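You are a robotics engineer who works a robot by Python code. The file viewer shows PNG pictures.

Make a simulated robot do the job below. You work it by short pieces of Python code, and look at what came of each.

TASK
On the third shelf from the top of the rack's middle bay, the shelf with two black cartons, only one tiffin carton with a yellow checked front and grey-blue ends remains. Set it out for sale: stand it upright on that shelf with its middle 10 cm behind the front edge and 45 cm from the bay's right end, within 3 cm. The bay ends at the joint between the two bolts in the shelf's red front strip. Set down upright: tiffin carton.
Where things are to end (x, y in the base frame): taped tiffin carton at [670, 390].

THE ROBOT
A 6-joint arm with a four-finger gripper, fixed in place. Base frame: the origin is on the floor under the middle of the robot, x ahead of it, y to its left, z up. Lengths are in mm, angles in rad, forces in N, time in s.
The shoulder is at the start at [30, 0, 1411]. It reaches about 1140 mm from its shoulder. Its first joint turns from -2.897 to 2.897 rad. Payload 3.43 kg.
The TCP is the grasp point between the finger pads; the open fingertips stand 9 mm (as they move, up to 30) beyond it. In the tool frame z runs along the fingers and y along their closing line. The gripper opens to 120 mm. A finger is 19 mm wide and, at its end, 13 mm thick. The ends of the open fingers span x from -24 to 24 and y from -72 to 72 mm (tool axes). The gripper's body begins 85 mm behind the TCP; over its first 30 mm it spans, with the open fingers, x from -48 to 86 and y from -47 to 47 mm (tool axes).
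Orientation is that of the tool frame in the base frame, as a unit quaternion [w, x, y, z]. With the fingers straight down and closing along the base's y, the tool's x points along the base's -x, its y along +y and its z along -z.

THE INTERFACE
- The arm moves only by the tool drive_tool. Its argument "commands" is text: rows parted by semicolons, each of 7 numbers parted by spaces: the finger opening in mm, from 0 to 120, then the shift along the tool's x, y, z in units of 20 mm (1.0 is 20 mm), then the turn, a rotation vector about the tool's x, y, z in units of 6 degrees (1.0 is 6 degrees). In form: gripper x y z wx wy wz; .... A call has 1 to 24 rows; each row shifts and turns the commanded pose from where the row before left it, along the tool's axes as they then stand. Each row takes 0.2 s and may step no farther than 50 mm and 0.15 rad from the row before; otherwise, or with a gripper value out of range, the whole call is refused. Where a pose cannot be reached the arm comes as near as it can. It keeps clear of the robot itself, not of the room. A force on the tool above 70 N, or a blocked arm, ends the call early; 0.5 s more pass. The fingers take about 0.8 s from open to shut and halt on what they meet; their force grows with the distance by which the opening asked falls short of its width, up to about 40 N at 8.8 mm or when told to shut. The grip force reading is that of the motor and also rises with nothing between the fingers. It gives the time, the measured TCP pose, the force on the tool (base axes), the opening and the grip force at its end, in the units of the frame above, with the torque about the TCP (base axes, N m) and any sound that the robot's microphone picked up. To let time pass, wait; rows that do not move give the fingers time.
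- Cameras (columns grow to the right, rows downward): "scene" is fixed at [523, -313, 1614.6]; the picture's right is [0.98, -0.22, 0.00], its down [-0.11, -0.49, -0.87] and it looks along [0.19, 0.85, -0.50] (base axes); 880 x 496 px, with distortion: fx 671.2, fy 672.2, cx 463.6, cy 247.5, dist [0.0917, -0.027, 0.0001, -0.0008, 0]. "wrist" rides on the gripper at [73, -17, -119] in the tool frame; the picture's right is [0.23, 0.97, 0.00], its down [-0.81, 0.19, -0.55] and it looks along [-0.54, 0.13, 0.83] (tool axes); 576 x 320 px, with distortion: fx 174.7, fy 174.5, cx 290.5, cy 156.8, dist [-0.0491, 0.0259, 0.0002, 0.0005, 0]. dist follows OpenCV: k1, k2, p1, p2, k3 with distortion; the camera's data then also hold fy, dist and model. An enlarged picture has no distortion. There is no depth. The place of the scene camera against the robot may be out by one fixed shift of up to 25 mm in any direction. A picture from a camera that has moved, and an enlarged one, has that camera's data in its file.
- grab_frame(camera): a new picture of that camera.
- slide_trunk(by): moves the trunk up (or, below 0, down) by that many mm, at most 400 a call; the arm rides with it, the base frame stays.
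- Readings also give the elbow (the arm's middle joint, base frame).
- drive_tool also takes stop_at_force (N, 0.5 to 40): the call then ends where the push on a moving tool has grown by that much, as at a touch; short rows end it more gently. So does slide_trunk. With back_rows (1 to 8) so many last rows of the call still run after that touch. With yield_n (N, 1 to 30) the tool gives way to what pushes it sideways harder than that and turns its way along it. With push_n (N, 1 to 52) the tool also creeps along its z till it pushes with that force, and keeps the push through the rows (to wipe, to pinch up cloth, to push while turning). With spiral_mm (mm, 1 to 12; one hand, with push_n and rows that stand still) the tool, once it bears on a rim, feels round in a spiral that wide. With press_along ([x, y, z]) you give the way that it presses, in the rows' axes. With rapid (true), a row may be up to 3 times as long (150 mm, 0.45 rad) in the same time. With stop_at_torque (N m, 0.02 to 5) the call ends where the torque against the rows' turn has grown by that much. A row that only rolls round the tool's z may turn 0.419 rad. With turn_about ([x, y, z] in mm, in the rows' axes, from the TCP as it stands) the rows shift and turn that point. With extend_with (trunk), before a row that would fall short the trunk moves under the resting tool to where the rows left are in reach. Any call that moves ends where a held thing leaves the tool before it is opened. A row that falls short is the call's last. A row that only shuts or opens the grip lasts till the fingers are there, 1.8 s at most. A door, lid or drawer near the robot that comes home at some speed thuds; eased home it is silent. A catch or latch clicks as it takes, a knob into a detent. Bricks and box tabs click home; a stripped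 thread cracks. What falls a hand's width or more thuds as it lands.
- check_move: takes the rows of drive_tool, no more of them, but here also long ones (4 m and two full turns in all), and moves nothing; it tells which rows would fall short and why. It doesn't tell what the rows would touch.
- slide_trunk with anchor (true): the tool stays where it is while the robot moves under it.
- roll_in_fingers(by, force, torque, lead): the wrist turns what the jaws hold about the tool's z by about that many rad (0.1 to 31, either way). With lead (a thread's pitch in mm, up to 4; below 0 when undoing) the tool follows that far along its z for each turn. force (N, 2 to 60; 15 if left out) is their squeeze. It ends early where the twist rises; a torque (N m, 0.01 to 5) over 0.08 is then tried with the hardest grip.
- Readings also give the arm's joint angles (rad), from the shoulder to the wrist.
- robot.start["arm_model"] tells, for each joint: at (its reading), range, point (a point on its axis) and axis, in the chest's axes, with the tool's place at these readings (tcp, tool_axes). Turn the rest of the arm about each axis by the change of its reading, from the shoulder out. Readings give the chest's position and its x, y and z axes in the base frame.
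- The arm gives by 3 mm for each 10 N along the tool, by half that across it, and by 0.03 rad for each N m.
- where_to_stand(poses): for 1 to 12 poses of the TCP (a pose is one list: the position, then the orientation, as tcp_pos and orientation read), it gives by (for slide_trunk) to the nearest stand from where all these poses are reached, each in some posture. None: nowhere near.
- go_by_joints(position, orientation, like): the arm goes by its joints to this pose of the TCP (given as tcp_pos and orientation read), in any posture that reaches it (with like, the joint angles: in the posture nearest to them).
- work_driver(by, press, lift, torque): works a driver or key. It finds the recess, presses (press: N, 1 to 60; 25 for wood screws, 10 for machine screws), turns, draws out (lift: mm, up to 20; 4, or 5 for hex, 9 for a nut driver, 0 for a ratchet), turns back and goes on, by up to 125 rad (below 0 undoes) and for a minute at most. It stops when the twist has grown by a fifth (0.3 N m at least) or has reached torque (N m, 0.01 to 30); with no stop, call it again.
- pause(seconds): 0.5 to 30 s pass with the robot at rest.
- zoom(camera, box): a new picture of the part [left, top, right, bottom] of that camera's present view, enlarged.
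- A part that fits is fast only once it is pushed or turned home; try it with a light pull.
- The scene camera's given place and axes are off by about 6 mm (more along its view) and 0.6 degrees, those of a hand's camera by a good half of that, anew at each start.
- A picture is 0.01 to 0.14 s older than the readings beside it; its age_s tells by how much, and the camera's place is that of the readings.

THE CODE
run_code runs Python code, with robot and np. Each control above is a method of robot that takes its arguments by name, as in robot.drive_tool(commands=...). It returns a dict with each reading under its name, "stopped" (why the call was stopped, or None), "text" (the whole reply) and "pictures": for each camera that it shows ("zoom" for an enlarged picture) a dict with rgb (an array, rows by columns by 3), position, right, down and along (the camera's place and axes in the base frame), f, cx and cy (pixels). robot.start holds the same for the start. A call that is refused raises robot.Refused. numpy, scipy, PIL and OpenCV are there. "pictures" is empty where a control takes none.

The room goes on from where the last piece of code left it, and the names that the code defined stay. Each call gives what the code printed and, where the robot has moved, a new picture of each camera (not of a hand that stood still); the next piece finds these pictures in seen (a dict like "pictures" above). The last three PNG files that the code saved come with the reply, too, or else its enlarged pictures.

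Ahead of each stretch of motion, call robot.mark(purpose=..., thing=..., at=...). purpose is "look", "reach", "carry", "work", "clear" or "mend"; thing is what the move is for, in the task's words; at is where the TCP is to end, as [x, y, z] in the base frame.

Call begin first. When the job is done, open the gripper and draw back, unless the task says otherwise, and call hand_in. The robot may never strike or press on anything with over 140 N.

Request:
begin()

```text
The code runs in /workdir/runs/start0.
time: 0.0
tcp_pos: [352.4, 308.0, 1340.2]
orientation: [-0.001, 0.0, 1.0, 0.0]
ft_force: [0.2, -0.4, -0.4]
wrist_torque: [-0.04, 0.02, 0.0]
width: 119.7
grasp_force: 0.1
joint angles: [-0.759, 0.103, 0.0, 2.244, 0.0, 1.569, 0.759]
elbow: [60.7, 27.3, 1826.6]
trunk travel left (down, up): [-398.0, 142.0]
chest position: [2.2, 2.0, 1410.8]
chest axes: [[1.0, 0.0004, -0.0016], [-0.0004, 1.0, -0.0018], [0.0016, 0.0018, 1.0]]
at 0 s; pictures: scene, wrist
```

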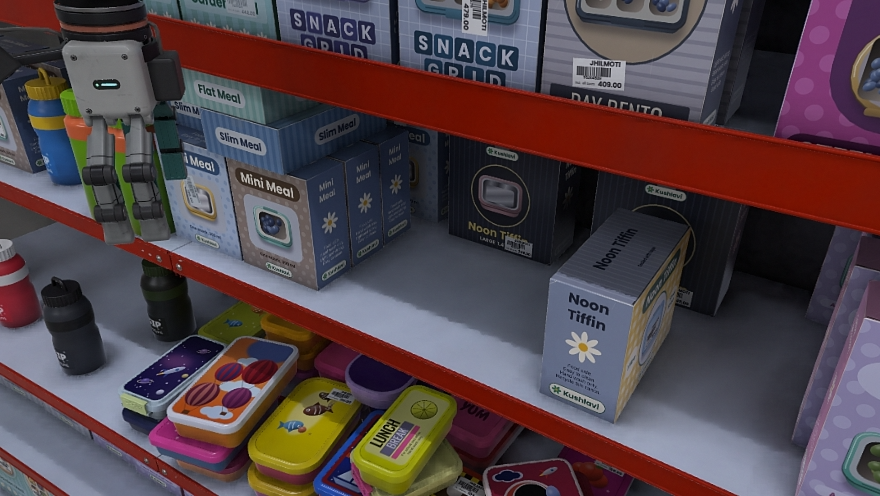

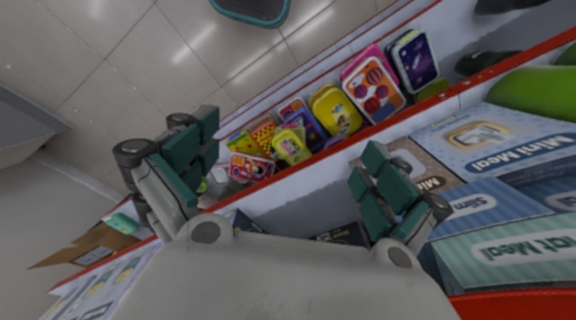

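```python
import json
s=robot.start
for k,v in s.items():
    if k!='pictures': print(k, v)
for k,p in s['pictures'].items():
    print(k,{a:b for a,b in p.items() if a!='rgb'})
from PIL import Image
Image.fromarray(s['pictures']['scene']['rgb']).resize((1760,992),Image.LANCZOS).save('scene.png')
Image.fromarray(s['pictures']['wrist']['rgb']).resize((1728,960),Image.LANCZOS).save('wrist.png')
```

```text
stopped None
text time: 0.0
tcp_pos: [352.4, 308.0, 1340.2]
orientation: [-0.001, 0.0, 1.0, 0.0]
ft_force: [0.2, -0.4, -0.4]
wrist_torque: [-0.04, 0.02, 0.0]
width: 119.7
grasp_force: 0.1
joint angles: [-0.759, 0.103, 0.0, 2.244, 0.0, 1.569, 0.759]
elbow: [60.7, 27.3, 1826.6]
trunk travel left (down, up): [-398.0, 142.0]
chest position: [2.2, 2.0, 1410.8]
chest axes: [[1.0, 0.0004, -0.0016], [-0.0004, 1.0, -0.0018], [0.0016, 0.0018, 1.0]]
time 0.0
tcp_pos [352.4, 308.0, 1340.2]
orientation [-0.001, 0.0, 1.0, 0.0]
ft_force [0.2, -0.4, -0.4]
wrist_torque [-0.04, 0.02, 0.0]
width 119.7
grasp_force 0.1
joint angles [-0.759, 0.103, 0.0, 2.244, 0.0, 1.569, 0.759]
elbow [60.7, 27.3, 1826.6]
trunk travel left (down, up) [-398.0, 142.0]
chest position [2.2, 2.0, 1410.8]
chest axes [[1.0, 0.0004, -0.0016], [-0.0004, 1.0, -0.0018], [0.0016, 0.0018, 1.0]]
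arm_model {'at': [-0.75922, 0.10245, 0.0, 2.24502, 0.00017, 1.56992, 0.75887], 'range': [[-2.86234, 2.86234], [-0.90757, 1.46608], [0.0, 0.0], [0.48869, 2.9147], [-2.86234, 2.86234], [-2.00713, 2.00713], [-3.00197, 3.00197]], 'point': [[28.1, -2.2, -174.2], [27.8, -2.5, 0.8], [36.8, 6.1, 125.0], [58.0, 26.1, 414.7], [276.0, 233.0, 175.7], [348.5, 301.9, 175.9], [348.6, 302.0, 110.9]], 'axis': [[0.0016, 0.0018, -1.0], [0.0, 0.0, 0.0], [0.0, 0.0, 0.0], [0.0, 0.0, 0.0], [0.7253, 0.6884, 0.0023], [-0.6884, 0.7253, 0.0003], [0.0022, 0.0025, -1.0]], 'slides': [False, False, False, False, False, False, False], 'tcp': [349.0, 302.5, -67.1], 'tool_axes': [[-1.0, -0.0004, -0.0022], [-0.0003, 1.0, 0.0025], [0.0022, 0.0025, -1.0]]}
scene {'position': array([ 523. , -313. , 1614.6]), 'right': array([ 0.976 , -0.2179,  0.    ]), 'down': array([-0.1088, -0.4873, -0.8664]), 'along': array([ 0.1888,  0.8456, -0.4993]), 'f': 671.2, 'cx': 463.6, 'cy': 247.5, 'fy': 672.2, 'dist': array([ 0.0917, -0.027 ,  0.0001, -0.0008,  0.    ]), 'model': 'radial', 'age_s': 0.03}
wrist {'position': array([ 279.4,  291.1, 1459.3]), 'right': array([-2.309e-01,  9.730e-01, -1.000e-04]), 'down': array([0.8108, 0.1925, 0.5527]), 'along': array([ 0.5378,  0.1276, -0.8333]), 'f': 174.7, 'cx': 290.5, 'cy': 156.8, 'fy': 174.5, 'dist': array([-0.0491,  0.0259,  0.0002,  0.0005,  0.    ]), 'model': 'radial', 'age_s': 0.041}
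at 0 s; pictures: scene.png, wrist.png
```

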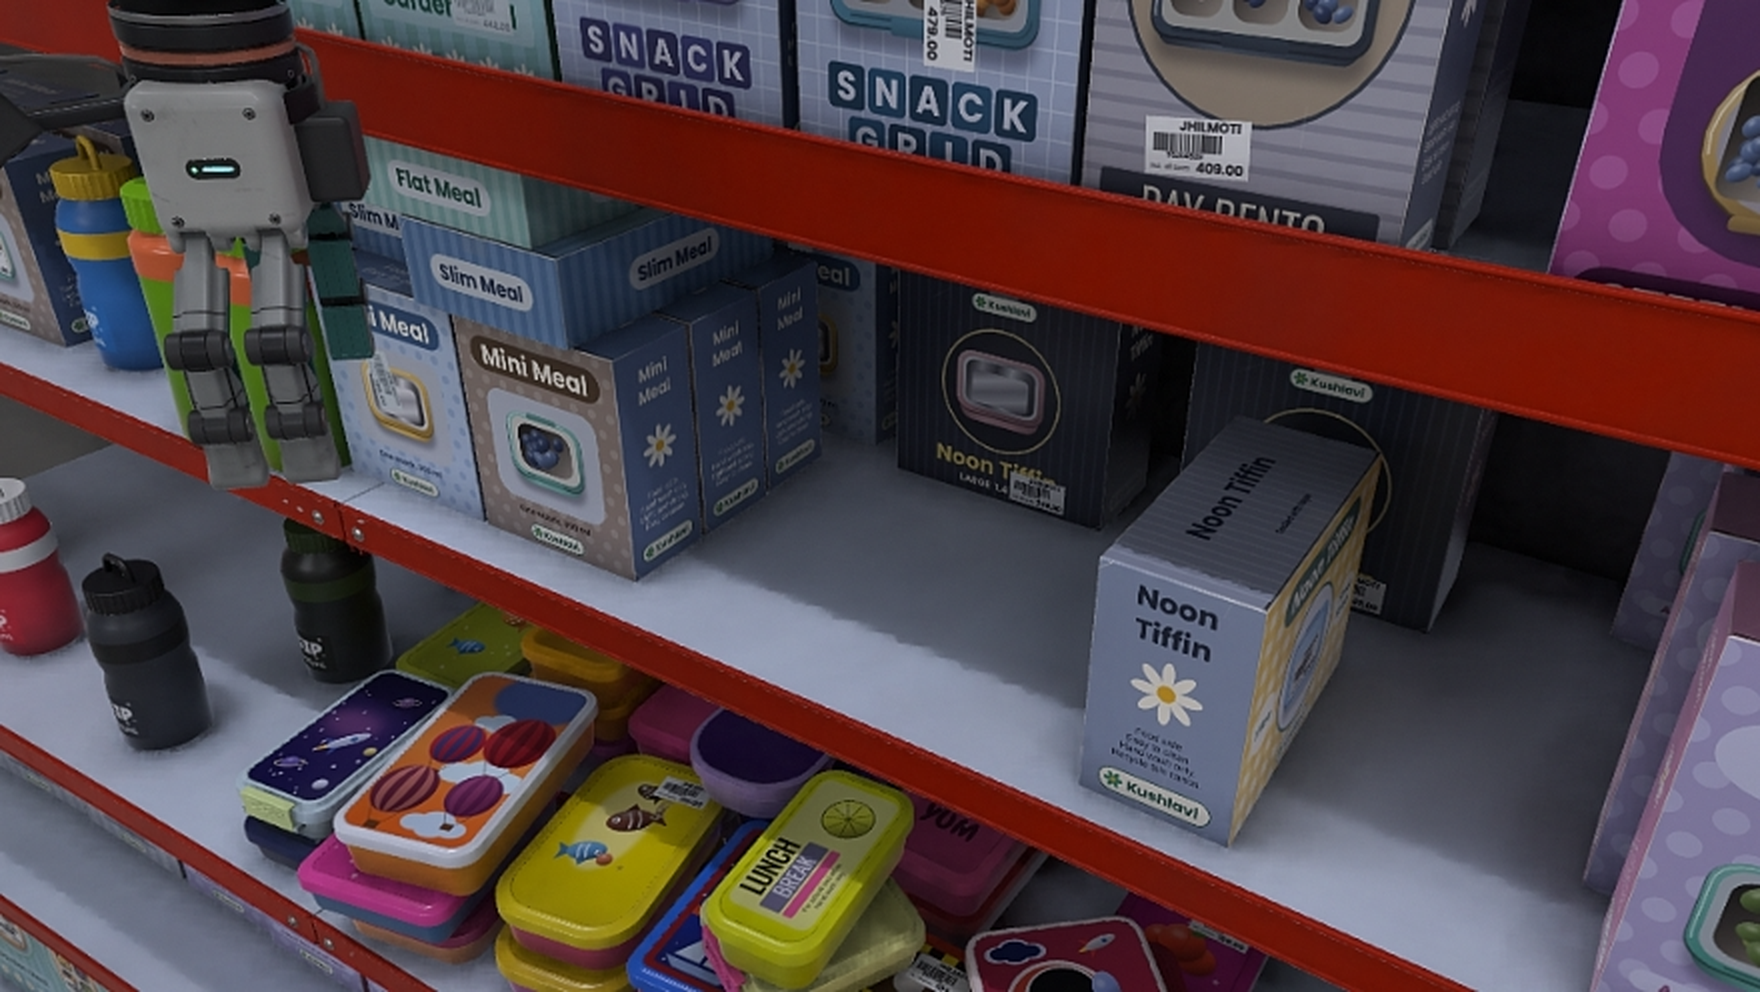

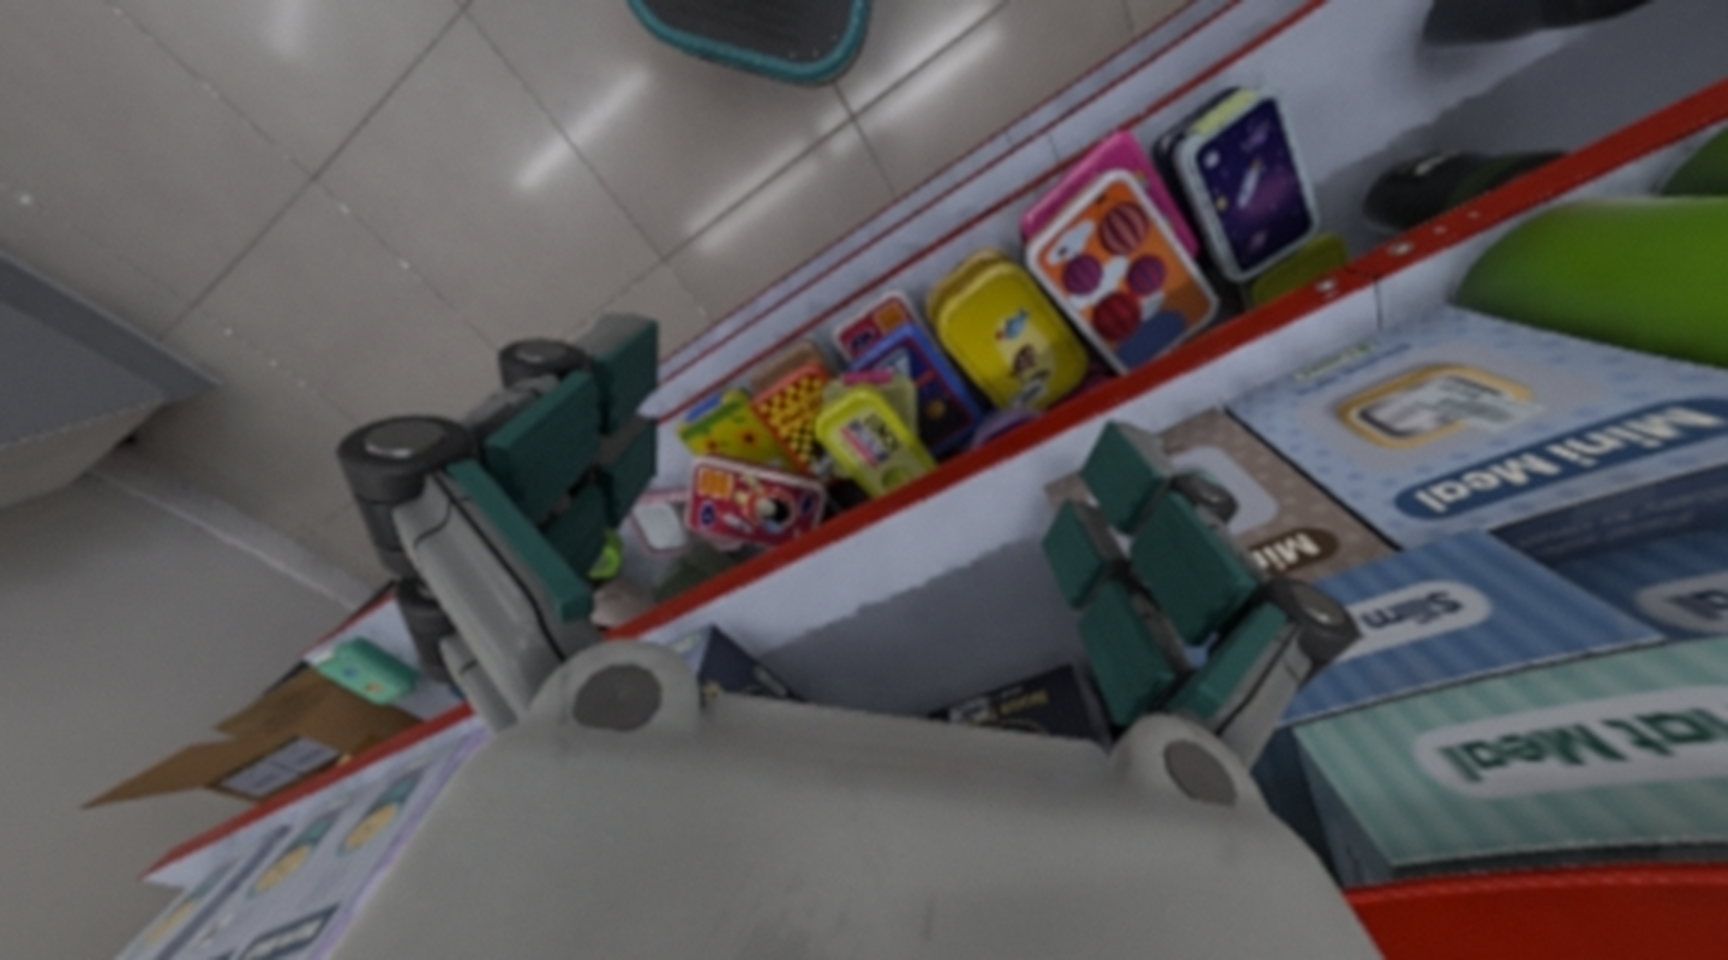

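```python
import cv2
def save(p,name,sc=1):
    im=Image.fromarray(p['rgb'])
    if sc!=1: im=im.resize((int(im.width*sc),int(im.height*sc)),Image.LANCZOS)
    im.save(name)
def info(p): print({a:b for a,b in p.items() if a!='rgb'}, p['rgb'].shape)
S0=s['pictures']['scene']; W0=s['pictures']['wrist']
z1=robot.zoom(camera='scene',box=[500,190,760,440])['pictures']['zoom']; info(z1); save(z1,'z1.png')
z2=robot.zoom(camera='scene',box=[100,200,340,335])['pictures']['zoom']; info(z2); save(z2,'z2.png')
z3=robot.zoom(camera='wrist',box=[380,40,540,160])['pictures']['zoom']; info(z3); save(z3,'z3.png')
```

```text
{'position': array([ 523. , -313. , 1614.6]), 'right': array([ 0.976 , -0.2179,  0.    ]), 'down': array([-0.1088, -0.4873, -0.8664]), 'along': array([ 0.1888,  0.8456, -0.4993]), 'f': 1345.5, 'cx': 111.3, 'cy': 114.8, 'age_s': 0.03} (497, 880, 3)
{'position': array([ 523. , -313. , 1614.6]), 'right': array([ 0.976 , -0.2179,  0.    ]), 'down': array([-0.1088, -0.4873, -0.8664]), 'along': array([ 0.1888,  0.8456, -0.4993]), 'f': 2487.7, 'cx': 1325.2, 'cy': 174.9, 'age_s': 0.03} (497, 880, 3)
{'position': array([ 279.4,  291.1, 1459.3]), 'right': array([-2.309e-01,  9.730e-01, -1.000e-04]), 'down': array([0.8108, 0.1925, 0.5527]), 'along': array([ 0.5378,  0.1276, -0.8333]), 'f': 455.0, 'cx': -152.3, 'cy': 311.4, 'age_s': 0.041} (320, 576, 3)
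at 0 s; pictures: z1.png, z2.png, z3.png
```

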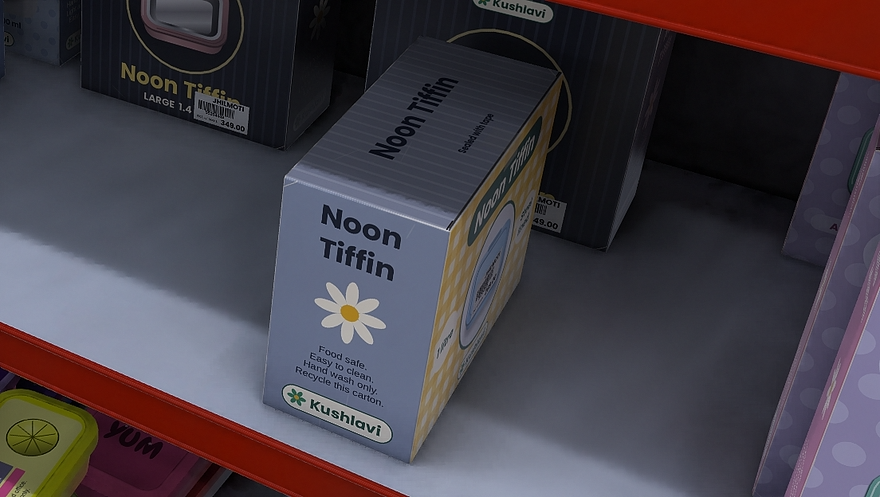

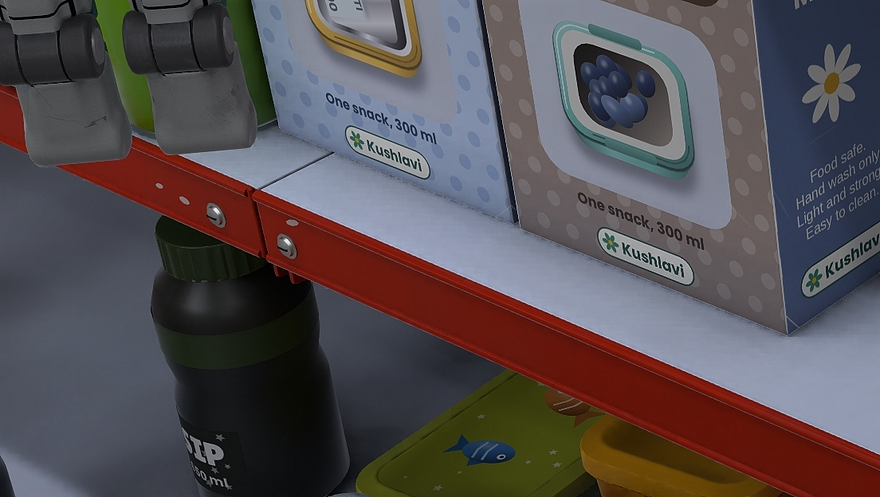

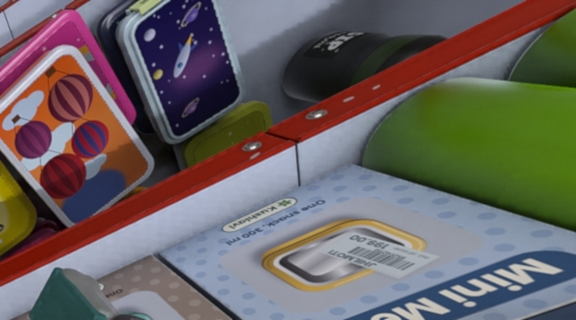

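```python
def ray(p,u,v):
    if 'dist' in p and p.get('dist') is not None:
        K=np.array([[p['f'],0,p['cx']],[0,p.get('fy',p['f']),p['cy']],[0,0,1]])
        x,y=cv2.undistortPointsIter(np.array([[[u,v]]],float),K,np.array(p['dist']),None,None,(3,100,1e-9))[0,0]
    else:
        x=(u-p['cx'])/p['f']; y=(v-p['cy'])/p['f']
    d=x*np.array(p['right'])+y*np.array(p['down'])+np.array(p['along'])
    return np.array(p['position'],float), d/np.linalg.norm(d)
def proj(p,P):
    P=np.atleast_2d(P).astype(float)-np.array(p['position'])
    C=np.stack([P@p['right'],P@p['down'],P@p['along']],1)
    K=np.array([[p['f'],0,p['cx']],[0,p.get('fy',p['f']),p['cy']],[0,0,1]])
    d=np.array(p['dist']) if p.get('dist') is not None else np.zeros(5)
    return cv2.projectPoints(C,np.zeros(3),np.zeros(3),K,d)[0][:,0]
def tri(*rs):
    A=np.zeros((3,3));b=np.zeros(3)
    for o,d in rs:
        M=np.eye(3)-np.outer(d,d);A+=M;b+=M@o
    P=np.linalg.solve(A,b)
    return P,[round(float(np.linalg.norm(np.cross(P-o,d))),1) for o,d in rs]
def onz(r,z):
    o,d=r; return o+d*(z-o[2])/d[2]
np.set_printoptions(precision=1,suppress=True)
print('bolt R',tri(ray(z2,287,245),ray(z3,252,146)))
print('bolt L',tri(ray(z2,216,215),ray(z3,317,115)))
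print('joint',tri(ray(z2,256,190),ray(z3,297,142)))
print('joint/box',tri(ray(z2,333,153),ray(z3,299,185)))
print('box corner',tri(ray(z2,518,225),ray(z3,155,255)))
```

```text
bolt R (array([ 294.5,  633.4, 1076.6]), [1.4, 1.4])
bolt L (array([ 262.2,  666.2, 1076.4]), [1.0, 1.0])
joint (array([ 283.6,  649.1, 1094.9]), [1.8, 1.8])
joint/box (array([ 311.2,  676.6, 1094.3]), [1.2, 1.2])
box corner (array([ 392.6,  597.5, 1095.8]), [0.3, 0.3])
at 0 s; pictures: none, as the robot has not moved
```

```python
ZS=1095
for n,(p,u,v) in dict(edge1=(z2,256,190),edge2=(z2,879,467),edge3=(z1,1,322),edge4=(z1,405,495),
   cFL=(z1,263,402),cFR=(z1,411,463),cBR=(z1,522,281),blk1L=(z1,81,88),blk1R=(z1,285,150),blk2R=(z1,606,250),mini=(z2,787,334),
   mini_back=(S0,410,229),purple1=(S0,792,442),purple2=(S0,806,318)).items():
    print(n,onz(ray(p,u,v),ZS))
a=robot.zoom(camera='scene',box=[525,260,665,340])['pictures']['zoom']; save(a,'a.png')
b=robot.zoom(camera='scene',box=[525,355,665,435])['pictures']['zoom']; save(b,'b.png')
c=robot.zoom(camera='scene',box=[580,185,720,265])['pictures']['zoom']; save(c,'c.png')
```

```text
edge1 [ 284.8  651.2 1095. ]
edge2 [ 523.8  402.4 1095. ]
edge3 [ 598.6  334.5 1095. ]
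edge4 [ 782.1  148.1 1095. ]
cFL [ 732.3  231.5 1095. ]
cFR [ 794.5  168.9 1095. ]
cBR [ 928.6  303.1 1095. ]
blk1L [ 705.2  614.2 1095. ]
blk1R [ 833.5  488.1 1095. ]
blk2R [ 998.6  321.9 1095. ]
mini [ 495.5  494.  1095. ]
mini_back [ 647.5  644.7 1095. ]
purple1 [ 959.   108.9 1095. ]
purple2 [1110.7  293.5 1095. ]
at 0 s; pictures: a.png, b.png, c.png
```

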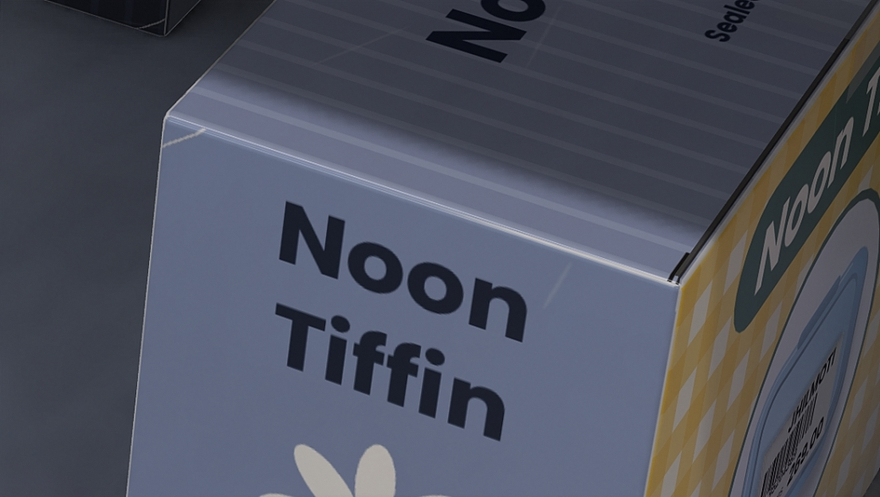

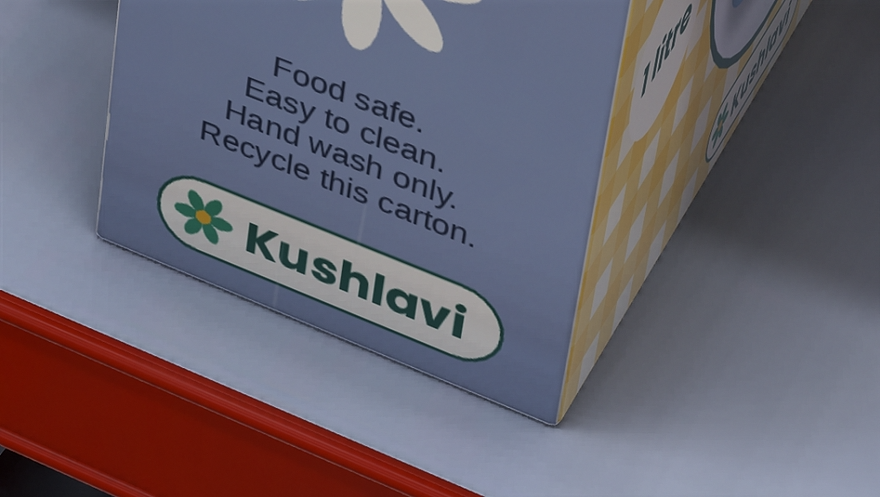

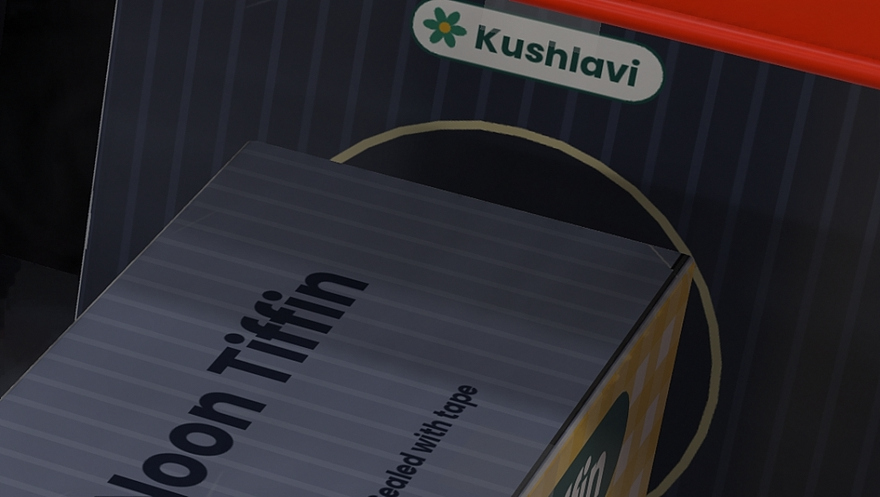

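```python
from scipy.optimize import least_squares
from scipy.spatial.transform import Rotation as Rot
obs=[(b,97,236,(-1,-1,0)),(b,557,426,(-1,1,0)),(z1,522,281,(1,1,0)),(a,166,117,(-1,-1,1)),(a,679,285,(-1,1,1)),(c,250,141,(1,-1,1)),(c,694,257,(1,1,1))]
def corner(x,sg,zs=ZS):
    cx,cy,th,L,W,H=x
    n=np.array([np.cos(th),np.sin(th),0]);t=np.array([np.sin(th),-np.cos(th),0])
    return np.array([cx,cy,zs])+n*sg[0]*L/2+t*sg[1]*W/2+np.array([0,0,H*sg[2]])
def res(x): return np.concatenate([proj(p,corner(x,sg))[0]-[u,v] for p,u,v,sg in obs])
r=least_squares(res,[830,267,0.78,190,88,150]);print(r.x,np.degrees(r.x[2]),r.fun)
BOX=r.x
N=np.array([1,1,0])/2**.5;T=np.array([1,-1,0])/2**.5;Z=np.array([0,0,1.])
def rk(P): return np.array([P@N,P@T,P[2]])
for n,(p,u,v) in dict(edge1=(z2,256,190),edge2=(z2,879,467),edge3=(z1,1,322),edge4=(z1,405,495),e5=(b,0,290),e6=(b,482,496),
   cFL=(z1,263,402),cFR=(z1,411,463),cBR=(z1,522,281),blk1L=(z1,81,88),blk1R=(z1,285,150),blk2R=(z1,606,250),mini=(z2,787,334),
   mini_back=(S0,410,229),purple1=(S0,792,442),purple2=(S0,806,318)).items():
    print(n,rk(onz(ray(p,u,v),ZS)))
print('box',rk(np.array([*BOX[:2],ZS])),'target',rk(np.array([670,390,ZS])), 'tcp',rk(np.array(s['tcp_pos'])))
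def onn(r,nn):
    o,d=r; return o+d*(nn-o@N)/(d@N)
for u,v in [(300,46),(300,96),(600,108),(600,170),(870,154),(870,230)]:
    print(u,v,rk(onn(ray(S0,u,v),657)))
```

```text
[831.  265.6   0.8 189.7  87.3 151.4] 44.93906816510871 [ 8.8  1.7  7.1 -0.2  1.6  1.2 -8.4  0.6 -6.7 -2.3 -0.8  1.6  1.2 -1.4]
edge1 [ 661.8 -259.1 1095. ]
edge2 [ 654.9   85.9 1095. ]
edge3 [ 659.8  186.8 1095. ]
edge4 [ 657.8  448.3 1095. ]
e5 [ 658.4  346.2 1095. ]
e6 [ 657.8  437.8 1095. ]
cFL [ 681.5  354.1 1095. ]
cFR [ 681.2  442.4 1095. ]
cBR [ 870.9  442.3 1095. ]
blk1L [ 932.9   64.3 1095. ]
blk1R [ 934.5  244.3 1095. ]
blk2R [ 933.8  478.5 1095. ]
mini [ 699.7    1.1 1095. ]
mini_back [ 913.7    2.  1095. ]
purple1 [ 755.1  601.1 1095. ]
purple2 [ 992.9  577.8 1095. ]
box [ 775.4  399.8 1095. ] target [ 749.5  198.  1095. ] tcp [ 467.    31.4 1340.2]
300 46 [ 657.    69.1 1444.7]
300 96 [ 657.    59.5 1391.1]
600 108 [ 657.   399.5 1438.6]
600 170 [ 657.   405.5 1385.7]
870 154 [ 657.   589.5 1438.6]
870 230 [ 657.   603.8 1385.2]
at 0 s; pictures: none, as the robot has not moved
```

```python
g=robot.zoom(camera='scene',box=[0,0,300,260])['pictures']['zoom']; save(g,'g.png',1.5)
gw=robot.zoom(camera='wrist',box=[100,80,470,290])['pictures']['zoom']; save(gw,'gw.png',2)
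am=s['arm_model']
q0=np.array(am['at']);pts=np.array(am['point']);ax=np.array(am['axis'])
ax[1]=ax[5];ax[3]=ax[5]
CH=np.array(s['chest position']);CA=np.array(s['chest axes']).T
def fk(q,dz=0,full=False):
    R=np.eye(3);t=np.zeros(3);P=[]
    for i in range(7):
        P.append(R@pts[i]+t)
        if i==2: continue
        Ri=Rot.from_rotvec(ax[i]/np.linalg.norm(ax[i])*(q[i]-q0[i])).as_matrix()
        t=R@(pts[i]-Ri@pts[i])+t;R=R@Ri
    p=CA@(R@np.array(am['tcp'])+t)+CH+[0,0,dz];Rt=CA@R@np.array(am['tool_axes']).T
    if full: return p,Rt,[CA@x+CH+[0,0,dz] for x in P]
    return p,Rt
idx=[0,1,3,4,5,6]
def ik(p,R,qi,dz=0):
    def f(x):
        q=np.zeros(7);q[idx]=x;pp,RR=fk(q,dz)
        return np.r_[pp-p,300*Rot.from_matrix(RR@R.T).as_rotvec()]
    r=least_squares(f,np.array(qi)[idx]);q=np.zeros(7);q[idx]=r.x
    return q,np.linalg.norm(r.fun)
def Rq(q): return Rot.from_quat([q[1],q[2],q[3],q[0]]).as_matrix()
def qR(R):
    x,y,z,w=Rot.from_matrix(R).as_quat();return [float(w),float(x),float(y),float(z)]
def P(n,t,z): return N*n+T*t+Z*z
def Rtool(pitch,up,yaw=45):
    p=np.radians(pitch);n=np.array([np.cos(np.radians(yaw)),np.sin(np.radians(yaw)),0])
    z=n*np.cos(p)-Z*np.sin(p);x=(Z*np.cos(p)+n*np.sin(p))*(1 if up else -1)
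    return np.stack([x,np.cross(z,x),z],1)
p0=np.array(s['tcp_pos']);R0=Rq(s['orientation'])
print(fk(q0))
np.set_printoptions(precision=2,suppress=True)
for up in (0,1):
  for pitch in (15,25):
    R1=Rtool(pitch,up);p1=P(600,400,1215);rv=Rot.from_matrix(R1@R0.T).as_rotvec();q=q0.copy()
    print('up',up,'pitch',pitch,'turn',np.linalg.norm(rv))
    for k,u in enumerate(np.linspace(0,1,21)):
        q,e=ik(p0+(p1-p0)*u,Rot.from_rotvec(rv*u).as_matrix()@R0,q)
        if k%4==0: print(q,round(e,1))
    q,e=ik(P(720,400,1180),R1,q);print('grasp',q,round(e,1))
    q,e=ik(P(700,198,1180),R1,q);print('place',q,round(e,1))
    q,e=ik(P(580,198,1210),R1,q);print('back',q,round(e,1))
```

```text
(array([ 351. ,  304.5, 1342.6]), array([[-1., -0.,  0.],
       [-0.,  1.,  0.],
       [-0.,  0., -1.]]))
up 0 pitch 15 turn 1.4979119299222097
[-0.76  0.11  0.    2.24  0.    1.57  0.76] 0.0
[-0.63  0.1   0.    2.34 -0.05  1.22  0.51] 0.0
[-0.46  0.15  0.    2.42  0.05  0.81  0.17] 0.0
[-0.27  0.31  0.    2.42  0.54  0.47 -0.54] 0.0
[-0.09  0.55  0.    2.32  1.43  0.52 -1.64] 0.0
[ 0.05  0.82  0.    2.1   1.75  0.81 -2.11] 0.0
grasp [-0.1   1.    0.    1.82  1.74  0.67 -2.  ] 0.0
place [-0.41  0.87  0.    2.16  2.36  0.53 -2.54] 0.0
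back [-0.29  0.71  0.    2.46  2.33  0.69 -2.6 ] 0.0
up 0 pitch 25 turn 1.3564254406324714
[-0.76  0.11  0.    2.24  0.    1.57  0.76] 0.0
[-0.63  0.11  0.    2.32 -0.04  1.26  0.5 ] 0.0
[-0.47  0.17  0.    2.38  0.04  0.91  0.16] 0.0
[-0.28  0.3   0.    2.37  0.37  0.61 -0.38] 0.0
[-0.11  0.51  0.    2.28  1.02  0.54 -1.24] 0.0
[ 0.03  0.74  0.    2.09  1.45  0.72 -1.83] 0.0
grasp [-0.12  0.93  0.    1.81  1.37  0.61 -1.65] 0.0
place [-0.42  0.79  0.    2.16  1.93  0.36 -2.12] 0.0
back [-0.3   0.6   0.    2.46  2.02  0.48 -2.29] 0.0
up 1 pitch 15 turn 2.524159811103182
[-0.76  0.11  0.    2.24  0.    1.57  0.76] 0.0
[-0.45  0.19  0.    2.25  0.32  1.41  0.81] 0.0
[-0.21  0.33  0.    2.23  0.65  1.27  0.84] 0.0
[-0.04  0.5   0.    2.2   0.99  1.14  0.9 ] 0.0
[0.04 0.67 0.   2.16 1.35 0.99 0.96] 0.0
[0.05 0.82 0.   2.1  1.75 0.81 1.03] 0.0
grasp [-0.1   1.    0.    1.82  1.74  0.67  1.15] 0.0
place [-0.41  0.87  0.    2.16  2.36  0.53  0.6 ] 0.0
back [-0.29  0.7   0.    2.46  2.33  0.69  0.54] 0.0
up 1 pitch 25 turn 2.483887324368772
[-0.76  0.11  0.    2.24  0.    1.57  0.76] 0.0
[-0.47  0.19  0.    2.24  0.27  1.41  0.85] 0.0
[-0.24  0.31  0.    2.22  0.55  1.27  0.95] 0.0
[-0.08  0.46  0.    2.2   0.84  1.12  1.05] 0.0
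[0.01 0.61 0.   2.15 1.14 0.94 1.18] 0.0
[0.03 0.74 0.   2.09 1.45 0.72 1.31] 0.0
grasp [-0.12  0.93  0.    1.81  1.37  0.61  1.49] 0.0
place [-0.42  0.79  0.    2.16  1.93  0.36  1.02] 0.0
back [-0.3   0.6   0.    2.46  2.02  0.48  0.85] 0.0
at 0 s; pictures: g.png, gw.png
```

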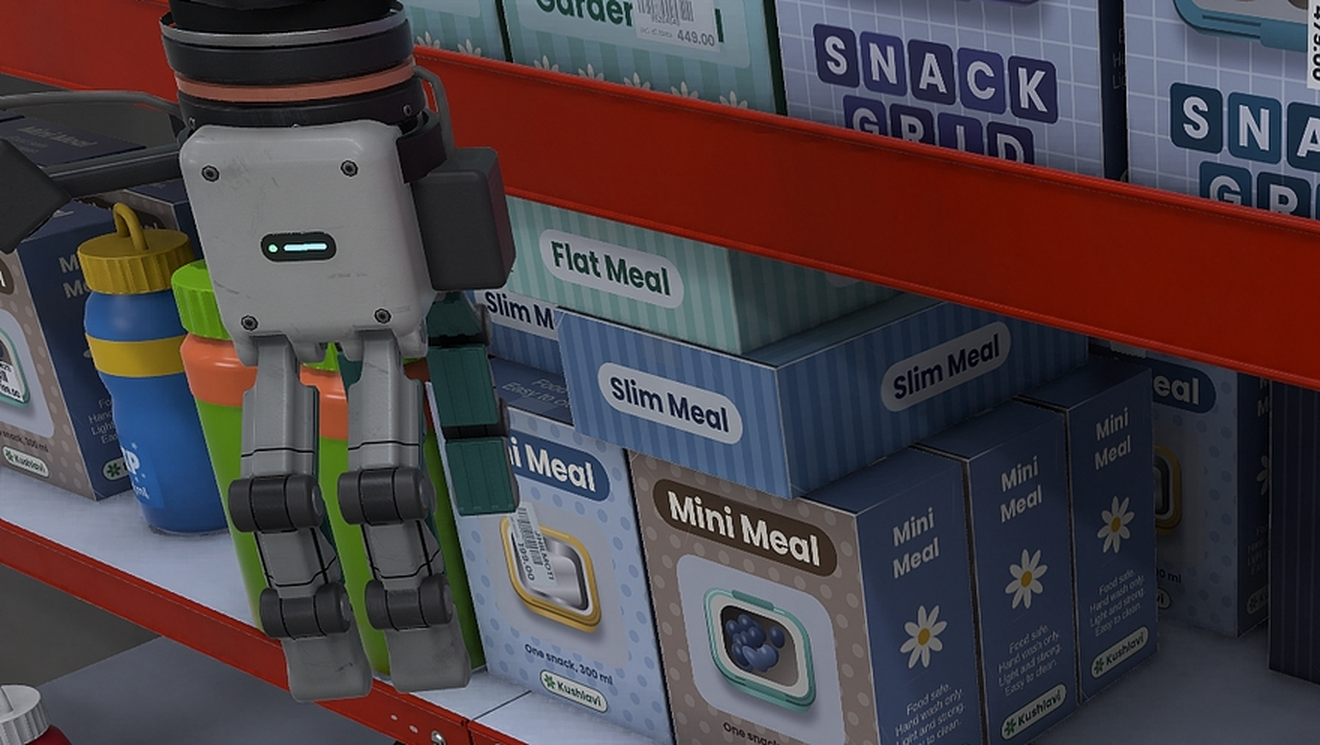

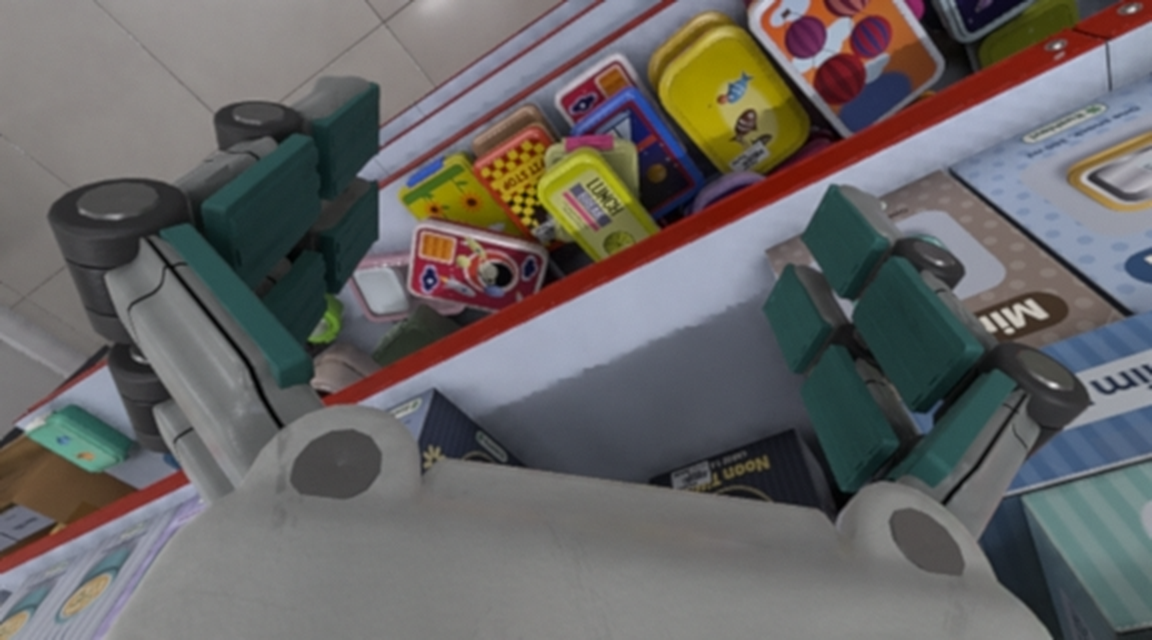

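```python
def prof(n,ramp=0.25):
    u=(np.arange(n)+0.5)/n
    v=np.sin(np.clip(np.minimum(u,1-u)/ramp,0,1)*np.pi/2)
    return np.cumsum(v)/v.sum()
def rows(p,R,poses,w):
    out=[]
    for i,(pp,RR) in enumerate(poses):
        d=R.T@(pp-p)/20;rv=np.degrees(Rot.from_matrix(R.T@RR).as_rotvec())/6
        ww=w[i] if hasattr(w,'__len__') else w
        out.append(f"{ww:.1f} "+" ".join(f"{x:.4f}" for x in [*d,*rv]));p,R=pp,RR
    return "; ".join(out)
def bez(C,u):
    C=[np.array(c,float) for c in C]
    while len(C)>1: C=[(1-u)*C[i]+u*C[i+1] for i in range(len(C)-1)]
    return C[0]
RG=Rtool(15,1);pre=P(610,400,1217)
rv=Rot.from_matrix(RG@R0.T).as_rotvec()
poses=[(bez([p0,P(520,350,1250),pre],u),Rot.from_rotvec(rv*u).as_matrix()@R0) for u in prof(22,0.22)]
cmd=rows(p0,R0,poses,120)
hand=np.array([[x,y,z] for x in(-24,24) for y in(-85,85) for z in(9,-60)]+[[x,y,z] for x in(-55,115) for y in(-55,55) for z in(-85,-250)])
q=q0.copy()
for pp,RR in poses:
    q,e=ik(pp,RR,q);H=pp+hand@RR.T
    print(rk(pp),q,'max n',round((H@N).max()))
print(robot.check_move(commands=cmd)['text'])
print('cFL',rk(tri(ray(b,97,236),ray(gw,435/2,389/2))[0]),tri(ray(b,97,236),ray(gw,435/2,389/2))[1])
print('blk1L',rk(tri(ray(z1,81,88),ray(gw,794/2,429/2))[0]),tri(ray(z1,81,88),ray(gw,794/2,429/2))[1])
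print(proj(g,[p0+R0@np.array(v) for v in [(24,-72,9),(-24,-72,9),(-24,60,9)]])*1.5)
print(proj(gw,[p0+R0@np.array(v) for v in [(24,-60,9),(24,60,9),(-24,60,9),(-24,-60,9)]])*2)
```

```text
[ 467.9    36.94 1338.63] [-0.74  0.12  0.    2.24  0.01  1.56  0.76] max n 546
[ 470.62   52.75 1334.13] [-0.69  0.12  0.    2.24  0.05  1.54  0.75] max n 551
[ 474.93   76.59 1327.3 ] [-0.6   0.14  0.    2.24  0.11  1.5   0.74] max n 558
[ 480.48  105.24 1319.01] [-0.51  0.17  0.    2.24  0.19  1.47  0.73] max n 566
[ 486.77  135.15 1310.24] [-0.41  0.21  0.    2.23  0.28  1.43  0.72] max n 574
[ 493.31  163.69 1301.75] [-0.32  0.25  0.    2.21  0.37  1.41  0.72] max n 581
[ 500.06  190.66 1293.59] [-0.24  0.3   0.    2.19  0.46  1.38  0.72] max n 588
[ 507.03  216.06 1285.77] [-0.17  0.35  0.    2.17  0.55  1.36  0.73] max n 593
[ 514.22  239.89 1278.28] [-0.11  0.41  0.    2.15  0.63  1.34  0.75] max n 597
[ 521.62  262.15 1271.12] [-0.05  0.46  0.    2.13  0.72  1.32  0.78] max n 601
[ 529.24  282.85 1264.3 ] [-0.01  0.51  0.    2.11  0.81  1.29  0.81] max n 607
[ 537.08  301.98 1257.81] [0.02 0.55 0.   2.09 0.89 1.26 0.84] max n 612
[ 545.13  319.54 1251.66] [0.05 0.6  0.   2.08 0.98 1.22 0.87] max n 616
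[ 553.39  335.53 1245.84] [0.07 0.64 0.   2.07 1.07 1.18 0.91] max n 619
[ 561.88  349.96 1240.35] [0.09 0.68 0.   2.06 1.16 1.13 0.94] max n 621
[ 570.57  362.82 1235.2 ] [0.09 0.71 0.   2.06 1.26 1.08 0.98] max n 623
[ 579.49  374.11 1230.38] [0.09 0.74 0.   2.06 1.36 1.02 1.  ] max n 624
[ 588.56  383.77 1225.92] [0.08 0.77 0.   2.07 1.47 0.96 1.03] max n 625
[ 597.03  391.24 1222.14] [0.07 0.79 0.   2.07 1.57 0.9  1.04] max n 625
[ 603.92  396.29 1219.31] [0.05 0.81 0.   2.08 1.67 0.84 1.05] max n 625
[ 608.43  399.11 1217.58] [0.04 0.82 0.   2.08 1.73 0.81 1.05] max n 625
[ 610.  400. 1217.] [0.03 0.82 0.   2.08 1.75 0.8  1.05] max n 625
every row is in reach
cFL [ 681.47  355.27 1098.17] [3.2, 3.2]
blk1L [ 936.93   63.3  1097.69] [4.4, 4.4]
[[246.03 706.85]
 [421.71 689.47]
 [484.14 509.93]]
[[375.47  73.18]
 [824.76 174.69]
 [754.97 303.83]
 [374.54 232.33]]
at 0 s; pictures: scene, wrist
```

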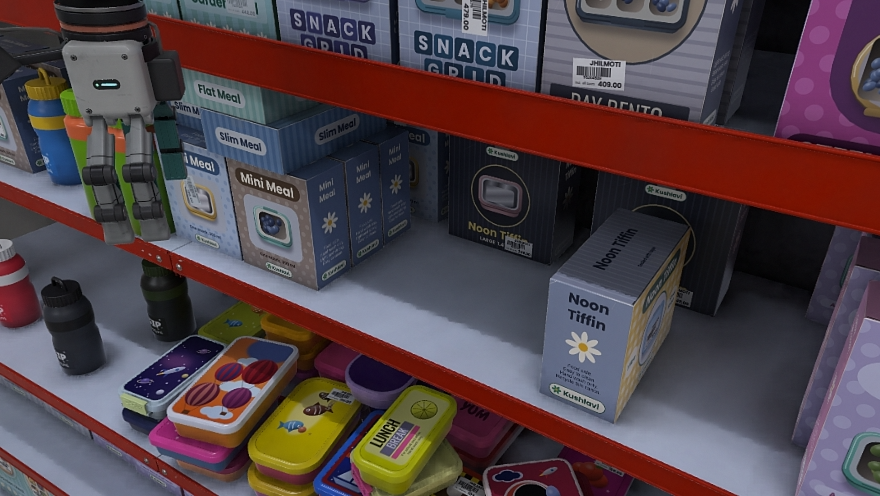

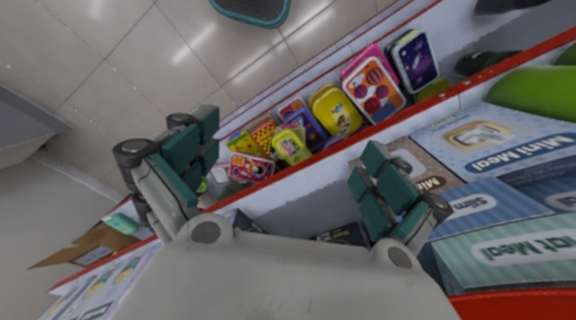

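```python
def adj(p,d,local=None):
    # d: shift(3), rotvec(3); for wrist given in camera axes
    A=np.stack([p['right'],p['down'],p['along']],1);U,_,Vt=np.linalg.svd(A);A=U@Vt
    B=A@Rot.from_rotvec(d[3:]).as_matrix()
    o=dict(p);o['position']=np.array(p['position'])+A@d[:3];o['right'],o['down'],o['along']=B.T
    return o
def isw(p): return np.linalg.norm(np.array(p['position'])-S0['position'])>1
pairs=[[(z2,287,245),(z3,252,146)],[(z2,216,215),(z3,317,115)]]
onshelf=[[(z2,256,190),(z3,297,142)],[(z2,333,153),(z3,299,185)],[(z2,518,225),(z3,155,255)],[(z1,81,88),(gw,397,214.5)],[(z2,787,334),(gw,383.5,124.5)]]
boxobs=obs+[(gw,217.5,194.5,(-1,-1,0))]
known=[(g,290/1.5,700/1.5,p0+R0@[24,-72,9]),(g,470/1.5,686/1.5,p0+R0@[-24,-72,9]),(g,517/1.5,511/1.5,p0+R0@[-23,60,8]),
       (gw,379/2,84/2,p0+R0@[23,-60,8]),(gw,829/2,183/2,p0+R0@[23,60,8]),(gw,763/2,306/2,p0+R0@[-23,60,8]),(gw,378/2,236/2,p0+R0@[-23,-60,8])]
def solve():
    def f(x):
        ds,dw,bx,zs=x[:6],x[6:12],x[12:18],x[18]
        def e(p,u,v,X,sig=1):
            pp=adj(p,dw if isw(p) else ds)
            return (proj(pp,X)[0]-[u,v])/p['f']/((0.003 if isw(p) else 0.0007)*sig)
        R=[ds[:3]/14,ds[3:]/0.01,dw[:3]/3.5,dw[3:]/0.006];k=19
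        for ob in pairs:
            for o in ob:R.append(e(*o,x[k:k+3]))
            k+=3
        for ob in onshelf:
            for o in ob:R.append(e(*o,np.r_[x[k:k+2],zs]))
            k+=2
        for p,u,v,sg in boxobs:R.append(e(p,u,v,corner(bx,sg,zs)))
        for p,u,v,X in known:R.append(e(p,u,v,X,3))
        return np.concatenate(R)
    x0=np.r_[np.zeros(12),BOX,ZS,np.concatenate([tri(*[ray(*o) for o in ob])[0] for ob in pairs]),np.concatenate([tri(*[ray(*o) for o in ob])[0][:2] for ob in onshelf])]
    r=least_squares(f,x0,x_scale='jac');x=r.x
    sd=np.sqrt(np.diag(np.linalg.inv(r.jac.T@r.jac)))
    print('scene',x[:3],np.degrees(x[3:6]),'wrist',x[6:9],np.degrees(x[9:12]))
    print('box',x[12:18],'rk',rk(np.r_[x[12:14],x[18]]),'yaw',np.degrees(x[14]),'sd',sd[12:19]);print(r.fun)
    return x
X=solve()
for n,(p,u,v) in dict(edge1=(z2,256,190),edge3=(z1,1,322),e5=(b,0,290),e6=(b,482,496),purple1=(S0,792,442)).items():
    print(n,rk(onz(ray(adj(p,X[:6]),u,v),X[18])))
```

```text
scene [-15.59  -0.74  -7.98] [ 0.2   0.51 -0.75] wrist [-1.07 -0.02 -0.05] [ 0.54 -0.1  -0.01]
box [824.49 267.14   0.79 194.65  87.86 151.37] rk [ 771.9   394.1  1101.51] yaw 45.36691307002109 sd [5.68 2.66 0.01 2.56 1.17 2.05 3.7 ]
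[-1.11 -0.05 -0.57  0.34  0.89 -1.31 -0.3  -0.01 -0.01  1.56 -0.3  -0.04
 -0.08  0.07  0.04  0.17  0.3  -0.24 -0.12 -0.57 -0.39  0.03 -0.04  0.56
 -0.09  0.15  0.08  0.23  0.63  0.15  0.32 -1.02  0.33  0.29  0.6  -0.66
 -0.35 -0.12 -0.31  0.7   0.4  -0.2   0.36 -0.18 -1.29 -0.24 -0.97 -0.17
  0.2  -0.06  0.63  0.29  0.68  0.14 -0.78 -0.55  0.42  0.7  -1.06  0.47
 -0.12 -0.79  0.26 -0.02  0.02  0.34 -0.32  0.57  0.04  0.07]
edge1 [ 649.18 -252.89 1101.51]
edge3 [ 651.6   184.18 1101.51]
e5 [ 651.84  342.6  1101.51]
e6 [ 652.17  434.03 1101.51]
purple1 [ 753.28  598.3  1101.51]
at 0 s; pictures: none, as the robot has not moved
```

```python
pre=P(605,394,1222)
poses=[(bez([p0,P(515,345,1255),pre],u),Rot.from_rotvec(rv*u).as_matrix()@R0) for u in prof(22,0.22)]
robot.mark(purpose='reach',thing='tiffin carton',at=P(712,394,1193).round(1).tolist())
r=robot.drive_tool(commands=rows(p0,R0,poses,120));print(r['text'])
def st(r):
    p=np.array(r['tcp_pos']);R=Rq(r['orientation'])
    print('rk',rk(p),'rot err deg',np.degrees(Rot.from_matrix(RG.T@R).as_rotvec()));return p,R
p1,R1=st(r)
```

```text
time: 5.5
tcp_pos: [702.8, 145.9, 1226.7]
orientation: [-0.23, 0.726, 0.337, 0.554]
ft_force: [-0.1, -1.2, 0.1]
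wrist_torque: [-0.01, -0.02, -0.01]
width: 119.7
grasp_force: 0.0
joint angles: [0.054, 0.894, 0.0, 2.913, 1.21, 0.915, 1.754]
elbow: [355.1, -16.8, 1671.3]
out of reach, approached as far as the arm can: row 21 (row 21: joint 3 at its end (1 is at the shoulder); short by 4.0 mm and 0.052 rad)
joints allow a turn about the tool's z of: [1.222, -4.712]
trunk travel left (down, up): [-398.0, 142.0]
chest position: [5.0, 1.8, 1411.0]
chest axes: [[1.0, 0.0, -0.0033], [0.0, 1.0, -0.0006], [0.0033, 0.0006, 1.0]]
rk [ 600.12  393.79 1226.7 ] rot err deg [ 2.38 -1.25 -3.01]
at 5 s; pictures: scene, wrist
```

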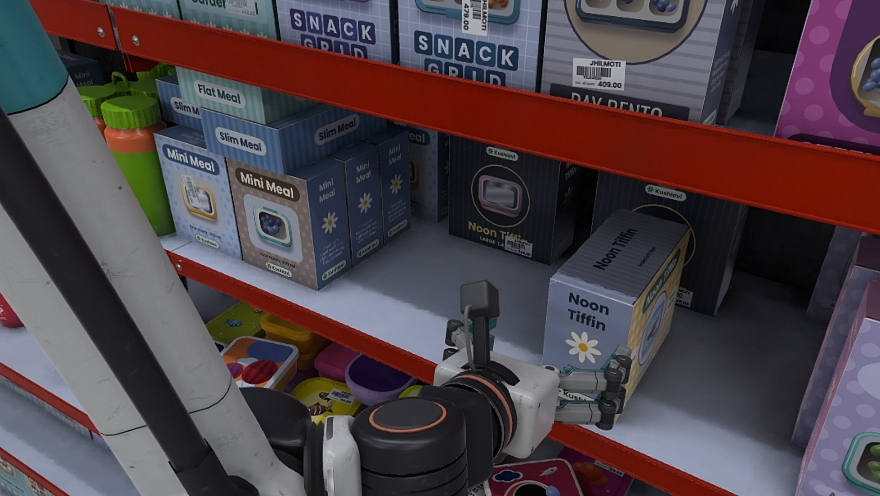

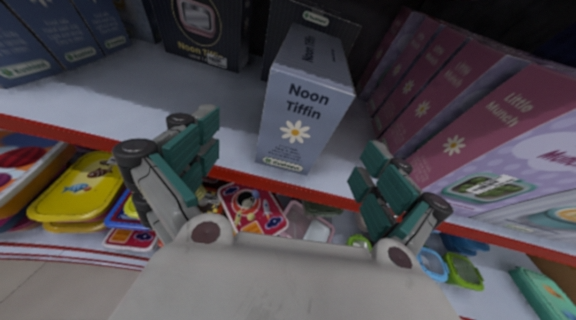

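```python
W1=seen['wrist'];S1=seen['scene']
w1=robot.zoom(camera='wrist',box=[230,80,390,180])['pictures']['zoom']; save(w1,'w1.png',2)
w2=robot.zoom(camera='wrist',box=[230,10,390,110])['pictures']['zoom']; save(w2,'w2.png',2)
w3=robot.zoom(camera='wrist',box=[416,170,576,270])['pictures']['zoom']; save(w3,'w3.png',2)
def fk(q,dz=0):
    a1=-q[0];er=np.array([np.cos(a1),np.sin(a1),0]);et=np.array([-np.sin(a1),np.cos(a1),0])
    W=np.array([31,0,1411+dz])+416*(er*np.sin(q[1])+Z*np.cos(q[1]))+384*(er*np.sin(q[3])+Z*np.cos(q[3]))+100*er
    R=Rot.from_rotvec(er*q[4]).as_matrix()@Rot.from_rotvec(et*q[5]).as_matrix()@Rot.from_rotvec(er*q[6]).as_matrix()@np.stack([-Z,et,er],1)
    return W+243*R[:,2],R
print(fk(s['joint angles'])[0],fk(r['joint angles'])[0],qR(fk(r['joint angles'])[1]))
key=[P(605,394,1222),P(715,394,1193),P(715,300,1215),P(695,198,1193),P(580,198,1225)]
for dz in (0,-120,-160,-200):
    print(dz)
    for k in key: print('  ',*ik(k,RG,r['joint angles'],dz))
print(robot.where_to_stand(poses=[k.tolist()+qR(RG) for k in key])['text'])
```

```text
[ 352.72  305.17 1342.37] [ 699.27  144.33 1229.54] [-0.22971090736529876, 0.7251792006431685, 0.33765383438995217, 0.5543806581345608]
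0
   [0.03 0.93 0.   2.94 1.22 0.85 1.81] 2.6656218984575424e-13
   [-0.1   1.05  0.    2.8   1.17  0.72  1.88] 1.181545855890521e-13
   [-0.24  0.96  0.    2.89  1.09  0.6   1.97] 2.1872637870535027e-13
   [-0.4   0.99  0.    3.08  0.95  0.46  2.14] 8.426640297968951e-14
   [-0.29  0.91  0.    3.3   1.06  0.56  2.01] 5.063409297355482e-13
-120
   [0.03 0.62 0.   2.69 1.22 0.85 1.81] 1.5217579838925568e-11
   [-0.1   0.78  0.    2.6   1.17  0.72  1.88] 2.33363179994262e-13
   [-0.24  0.67  0.    2.66  1.09  0.6   1.97] 2.1697225806707793e-13
   [-0.4   0.65  0.    2.83  0.95  0.46  2.14] 2.7829157313712445e-13
   [-0.29  0.46  0.    2.93  1.06  0.56  2.01] 1.0063922749793047e-12
-160
   [0.03 0.52 0.   2.59 1.22 0.85 1.81] 1.8934977029383264e-13
   [-0.1   0.7   0.    2.52  1.17  0.72  1.88] 9.489490453574219e-14
   [-0.24  0.58  0.    2.56  1.09  0.6   1.97] 1.7391203508389942e-13
   [-0.4   0.55  0.    2.72  0.95  0.46  2.14] 1.1486160731614812e-12
   [-0.29  0.32  0.    2.77  1.06  0.56  2.01] 2.7911558157887306e-13
-200
   [0.03 0.43 0.   2.48 1.22 0.85 1.81] 8.182862585443081e-14
   [-0.1   0.62  0.    2.44  1.17  0.72  1.88] 2.520938103428314e-13
   [-0.24  0.49  0.    2.47  1.09  0.6   1.97] 2.499897241378384e-13
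   [-0.4   0.44  0.    2.61  0.95  0.46  2.14] 5.624497966462846e-12
   [-0.29  0.18  0.    2.62  1.06  0.56  2.01] 1.9529927578730418e-13
by: -200.0
at 5 s; pictures: scene, wrist, w1.png, w2.png, w3.png
```

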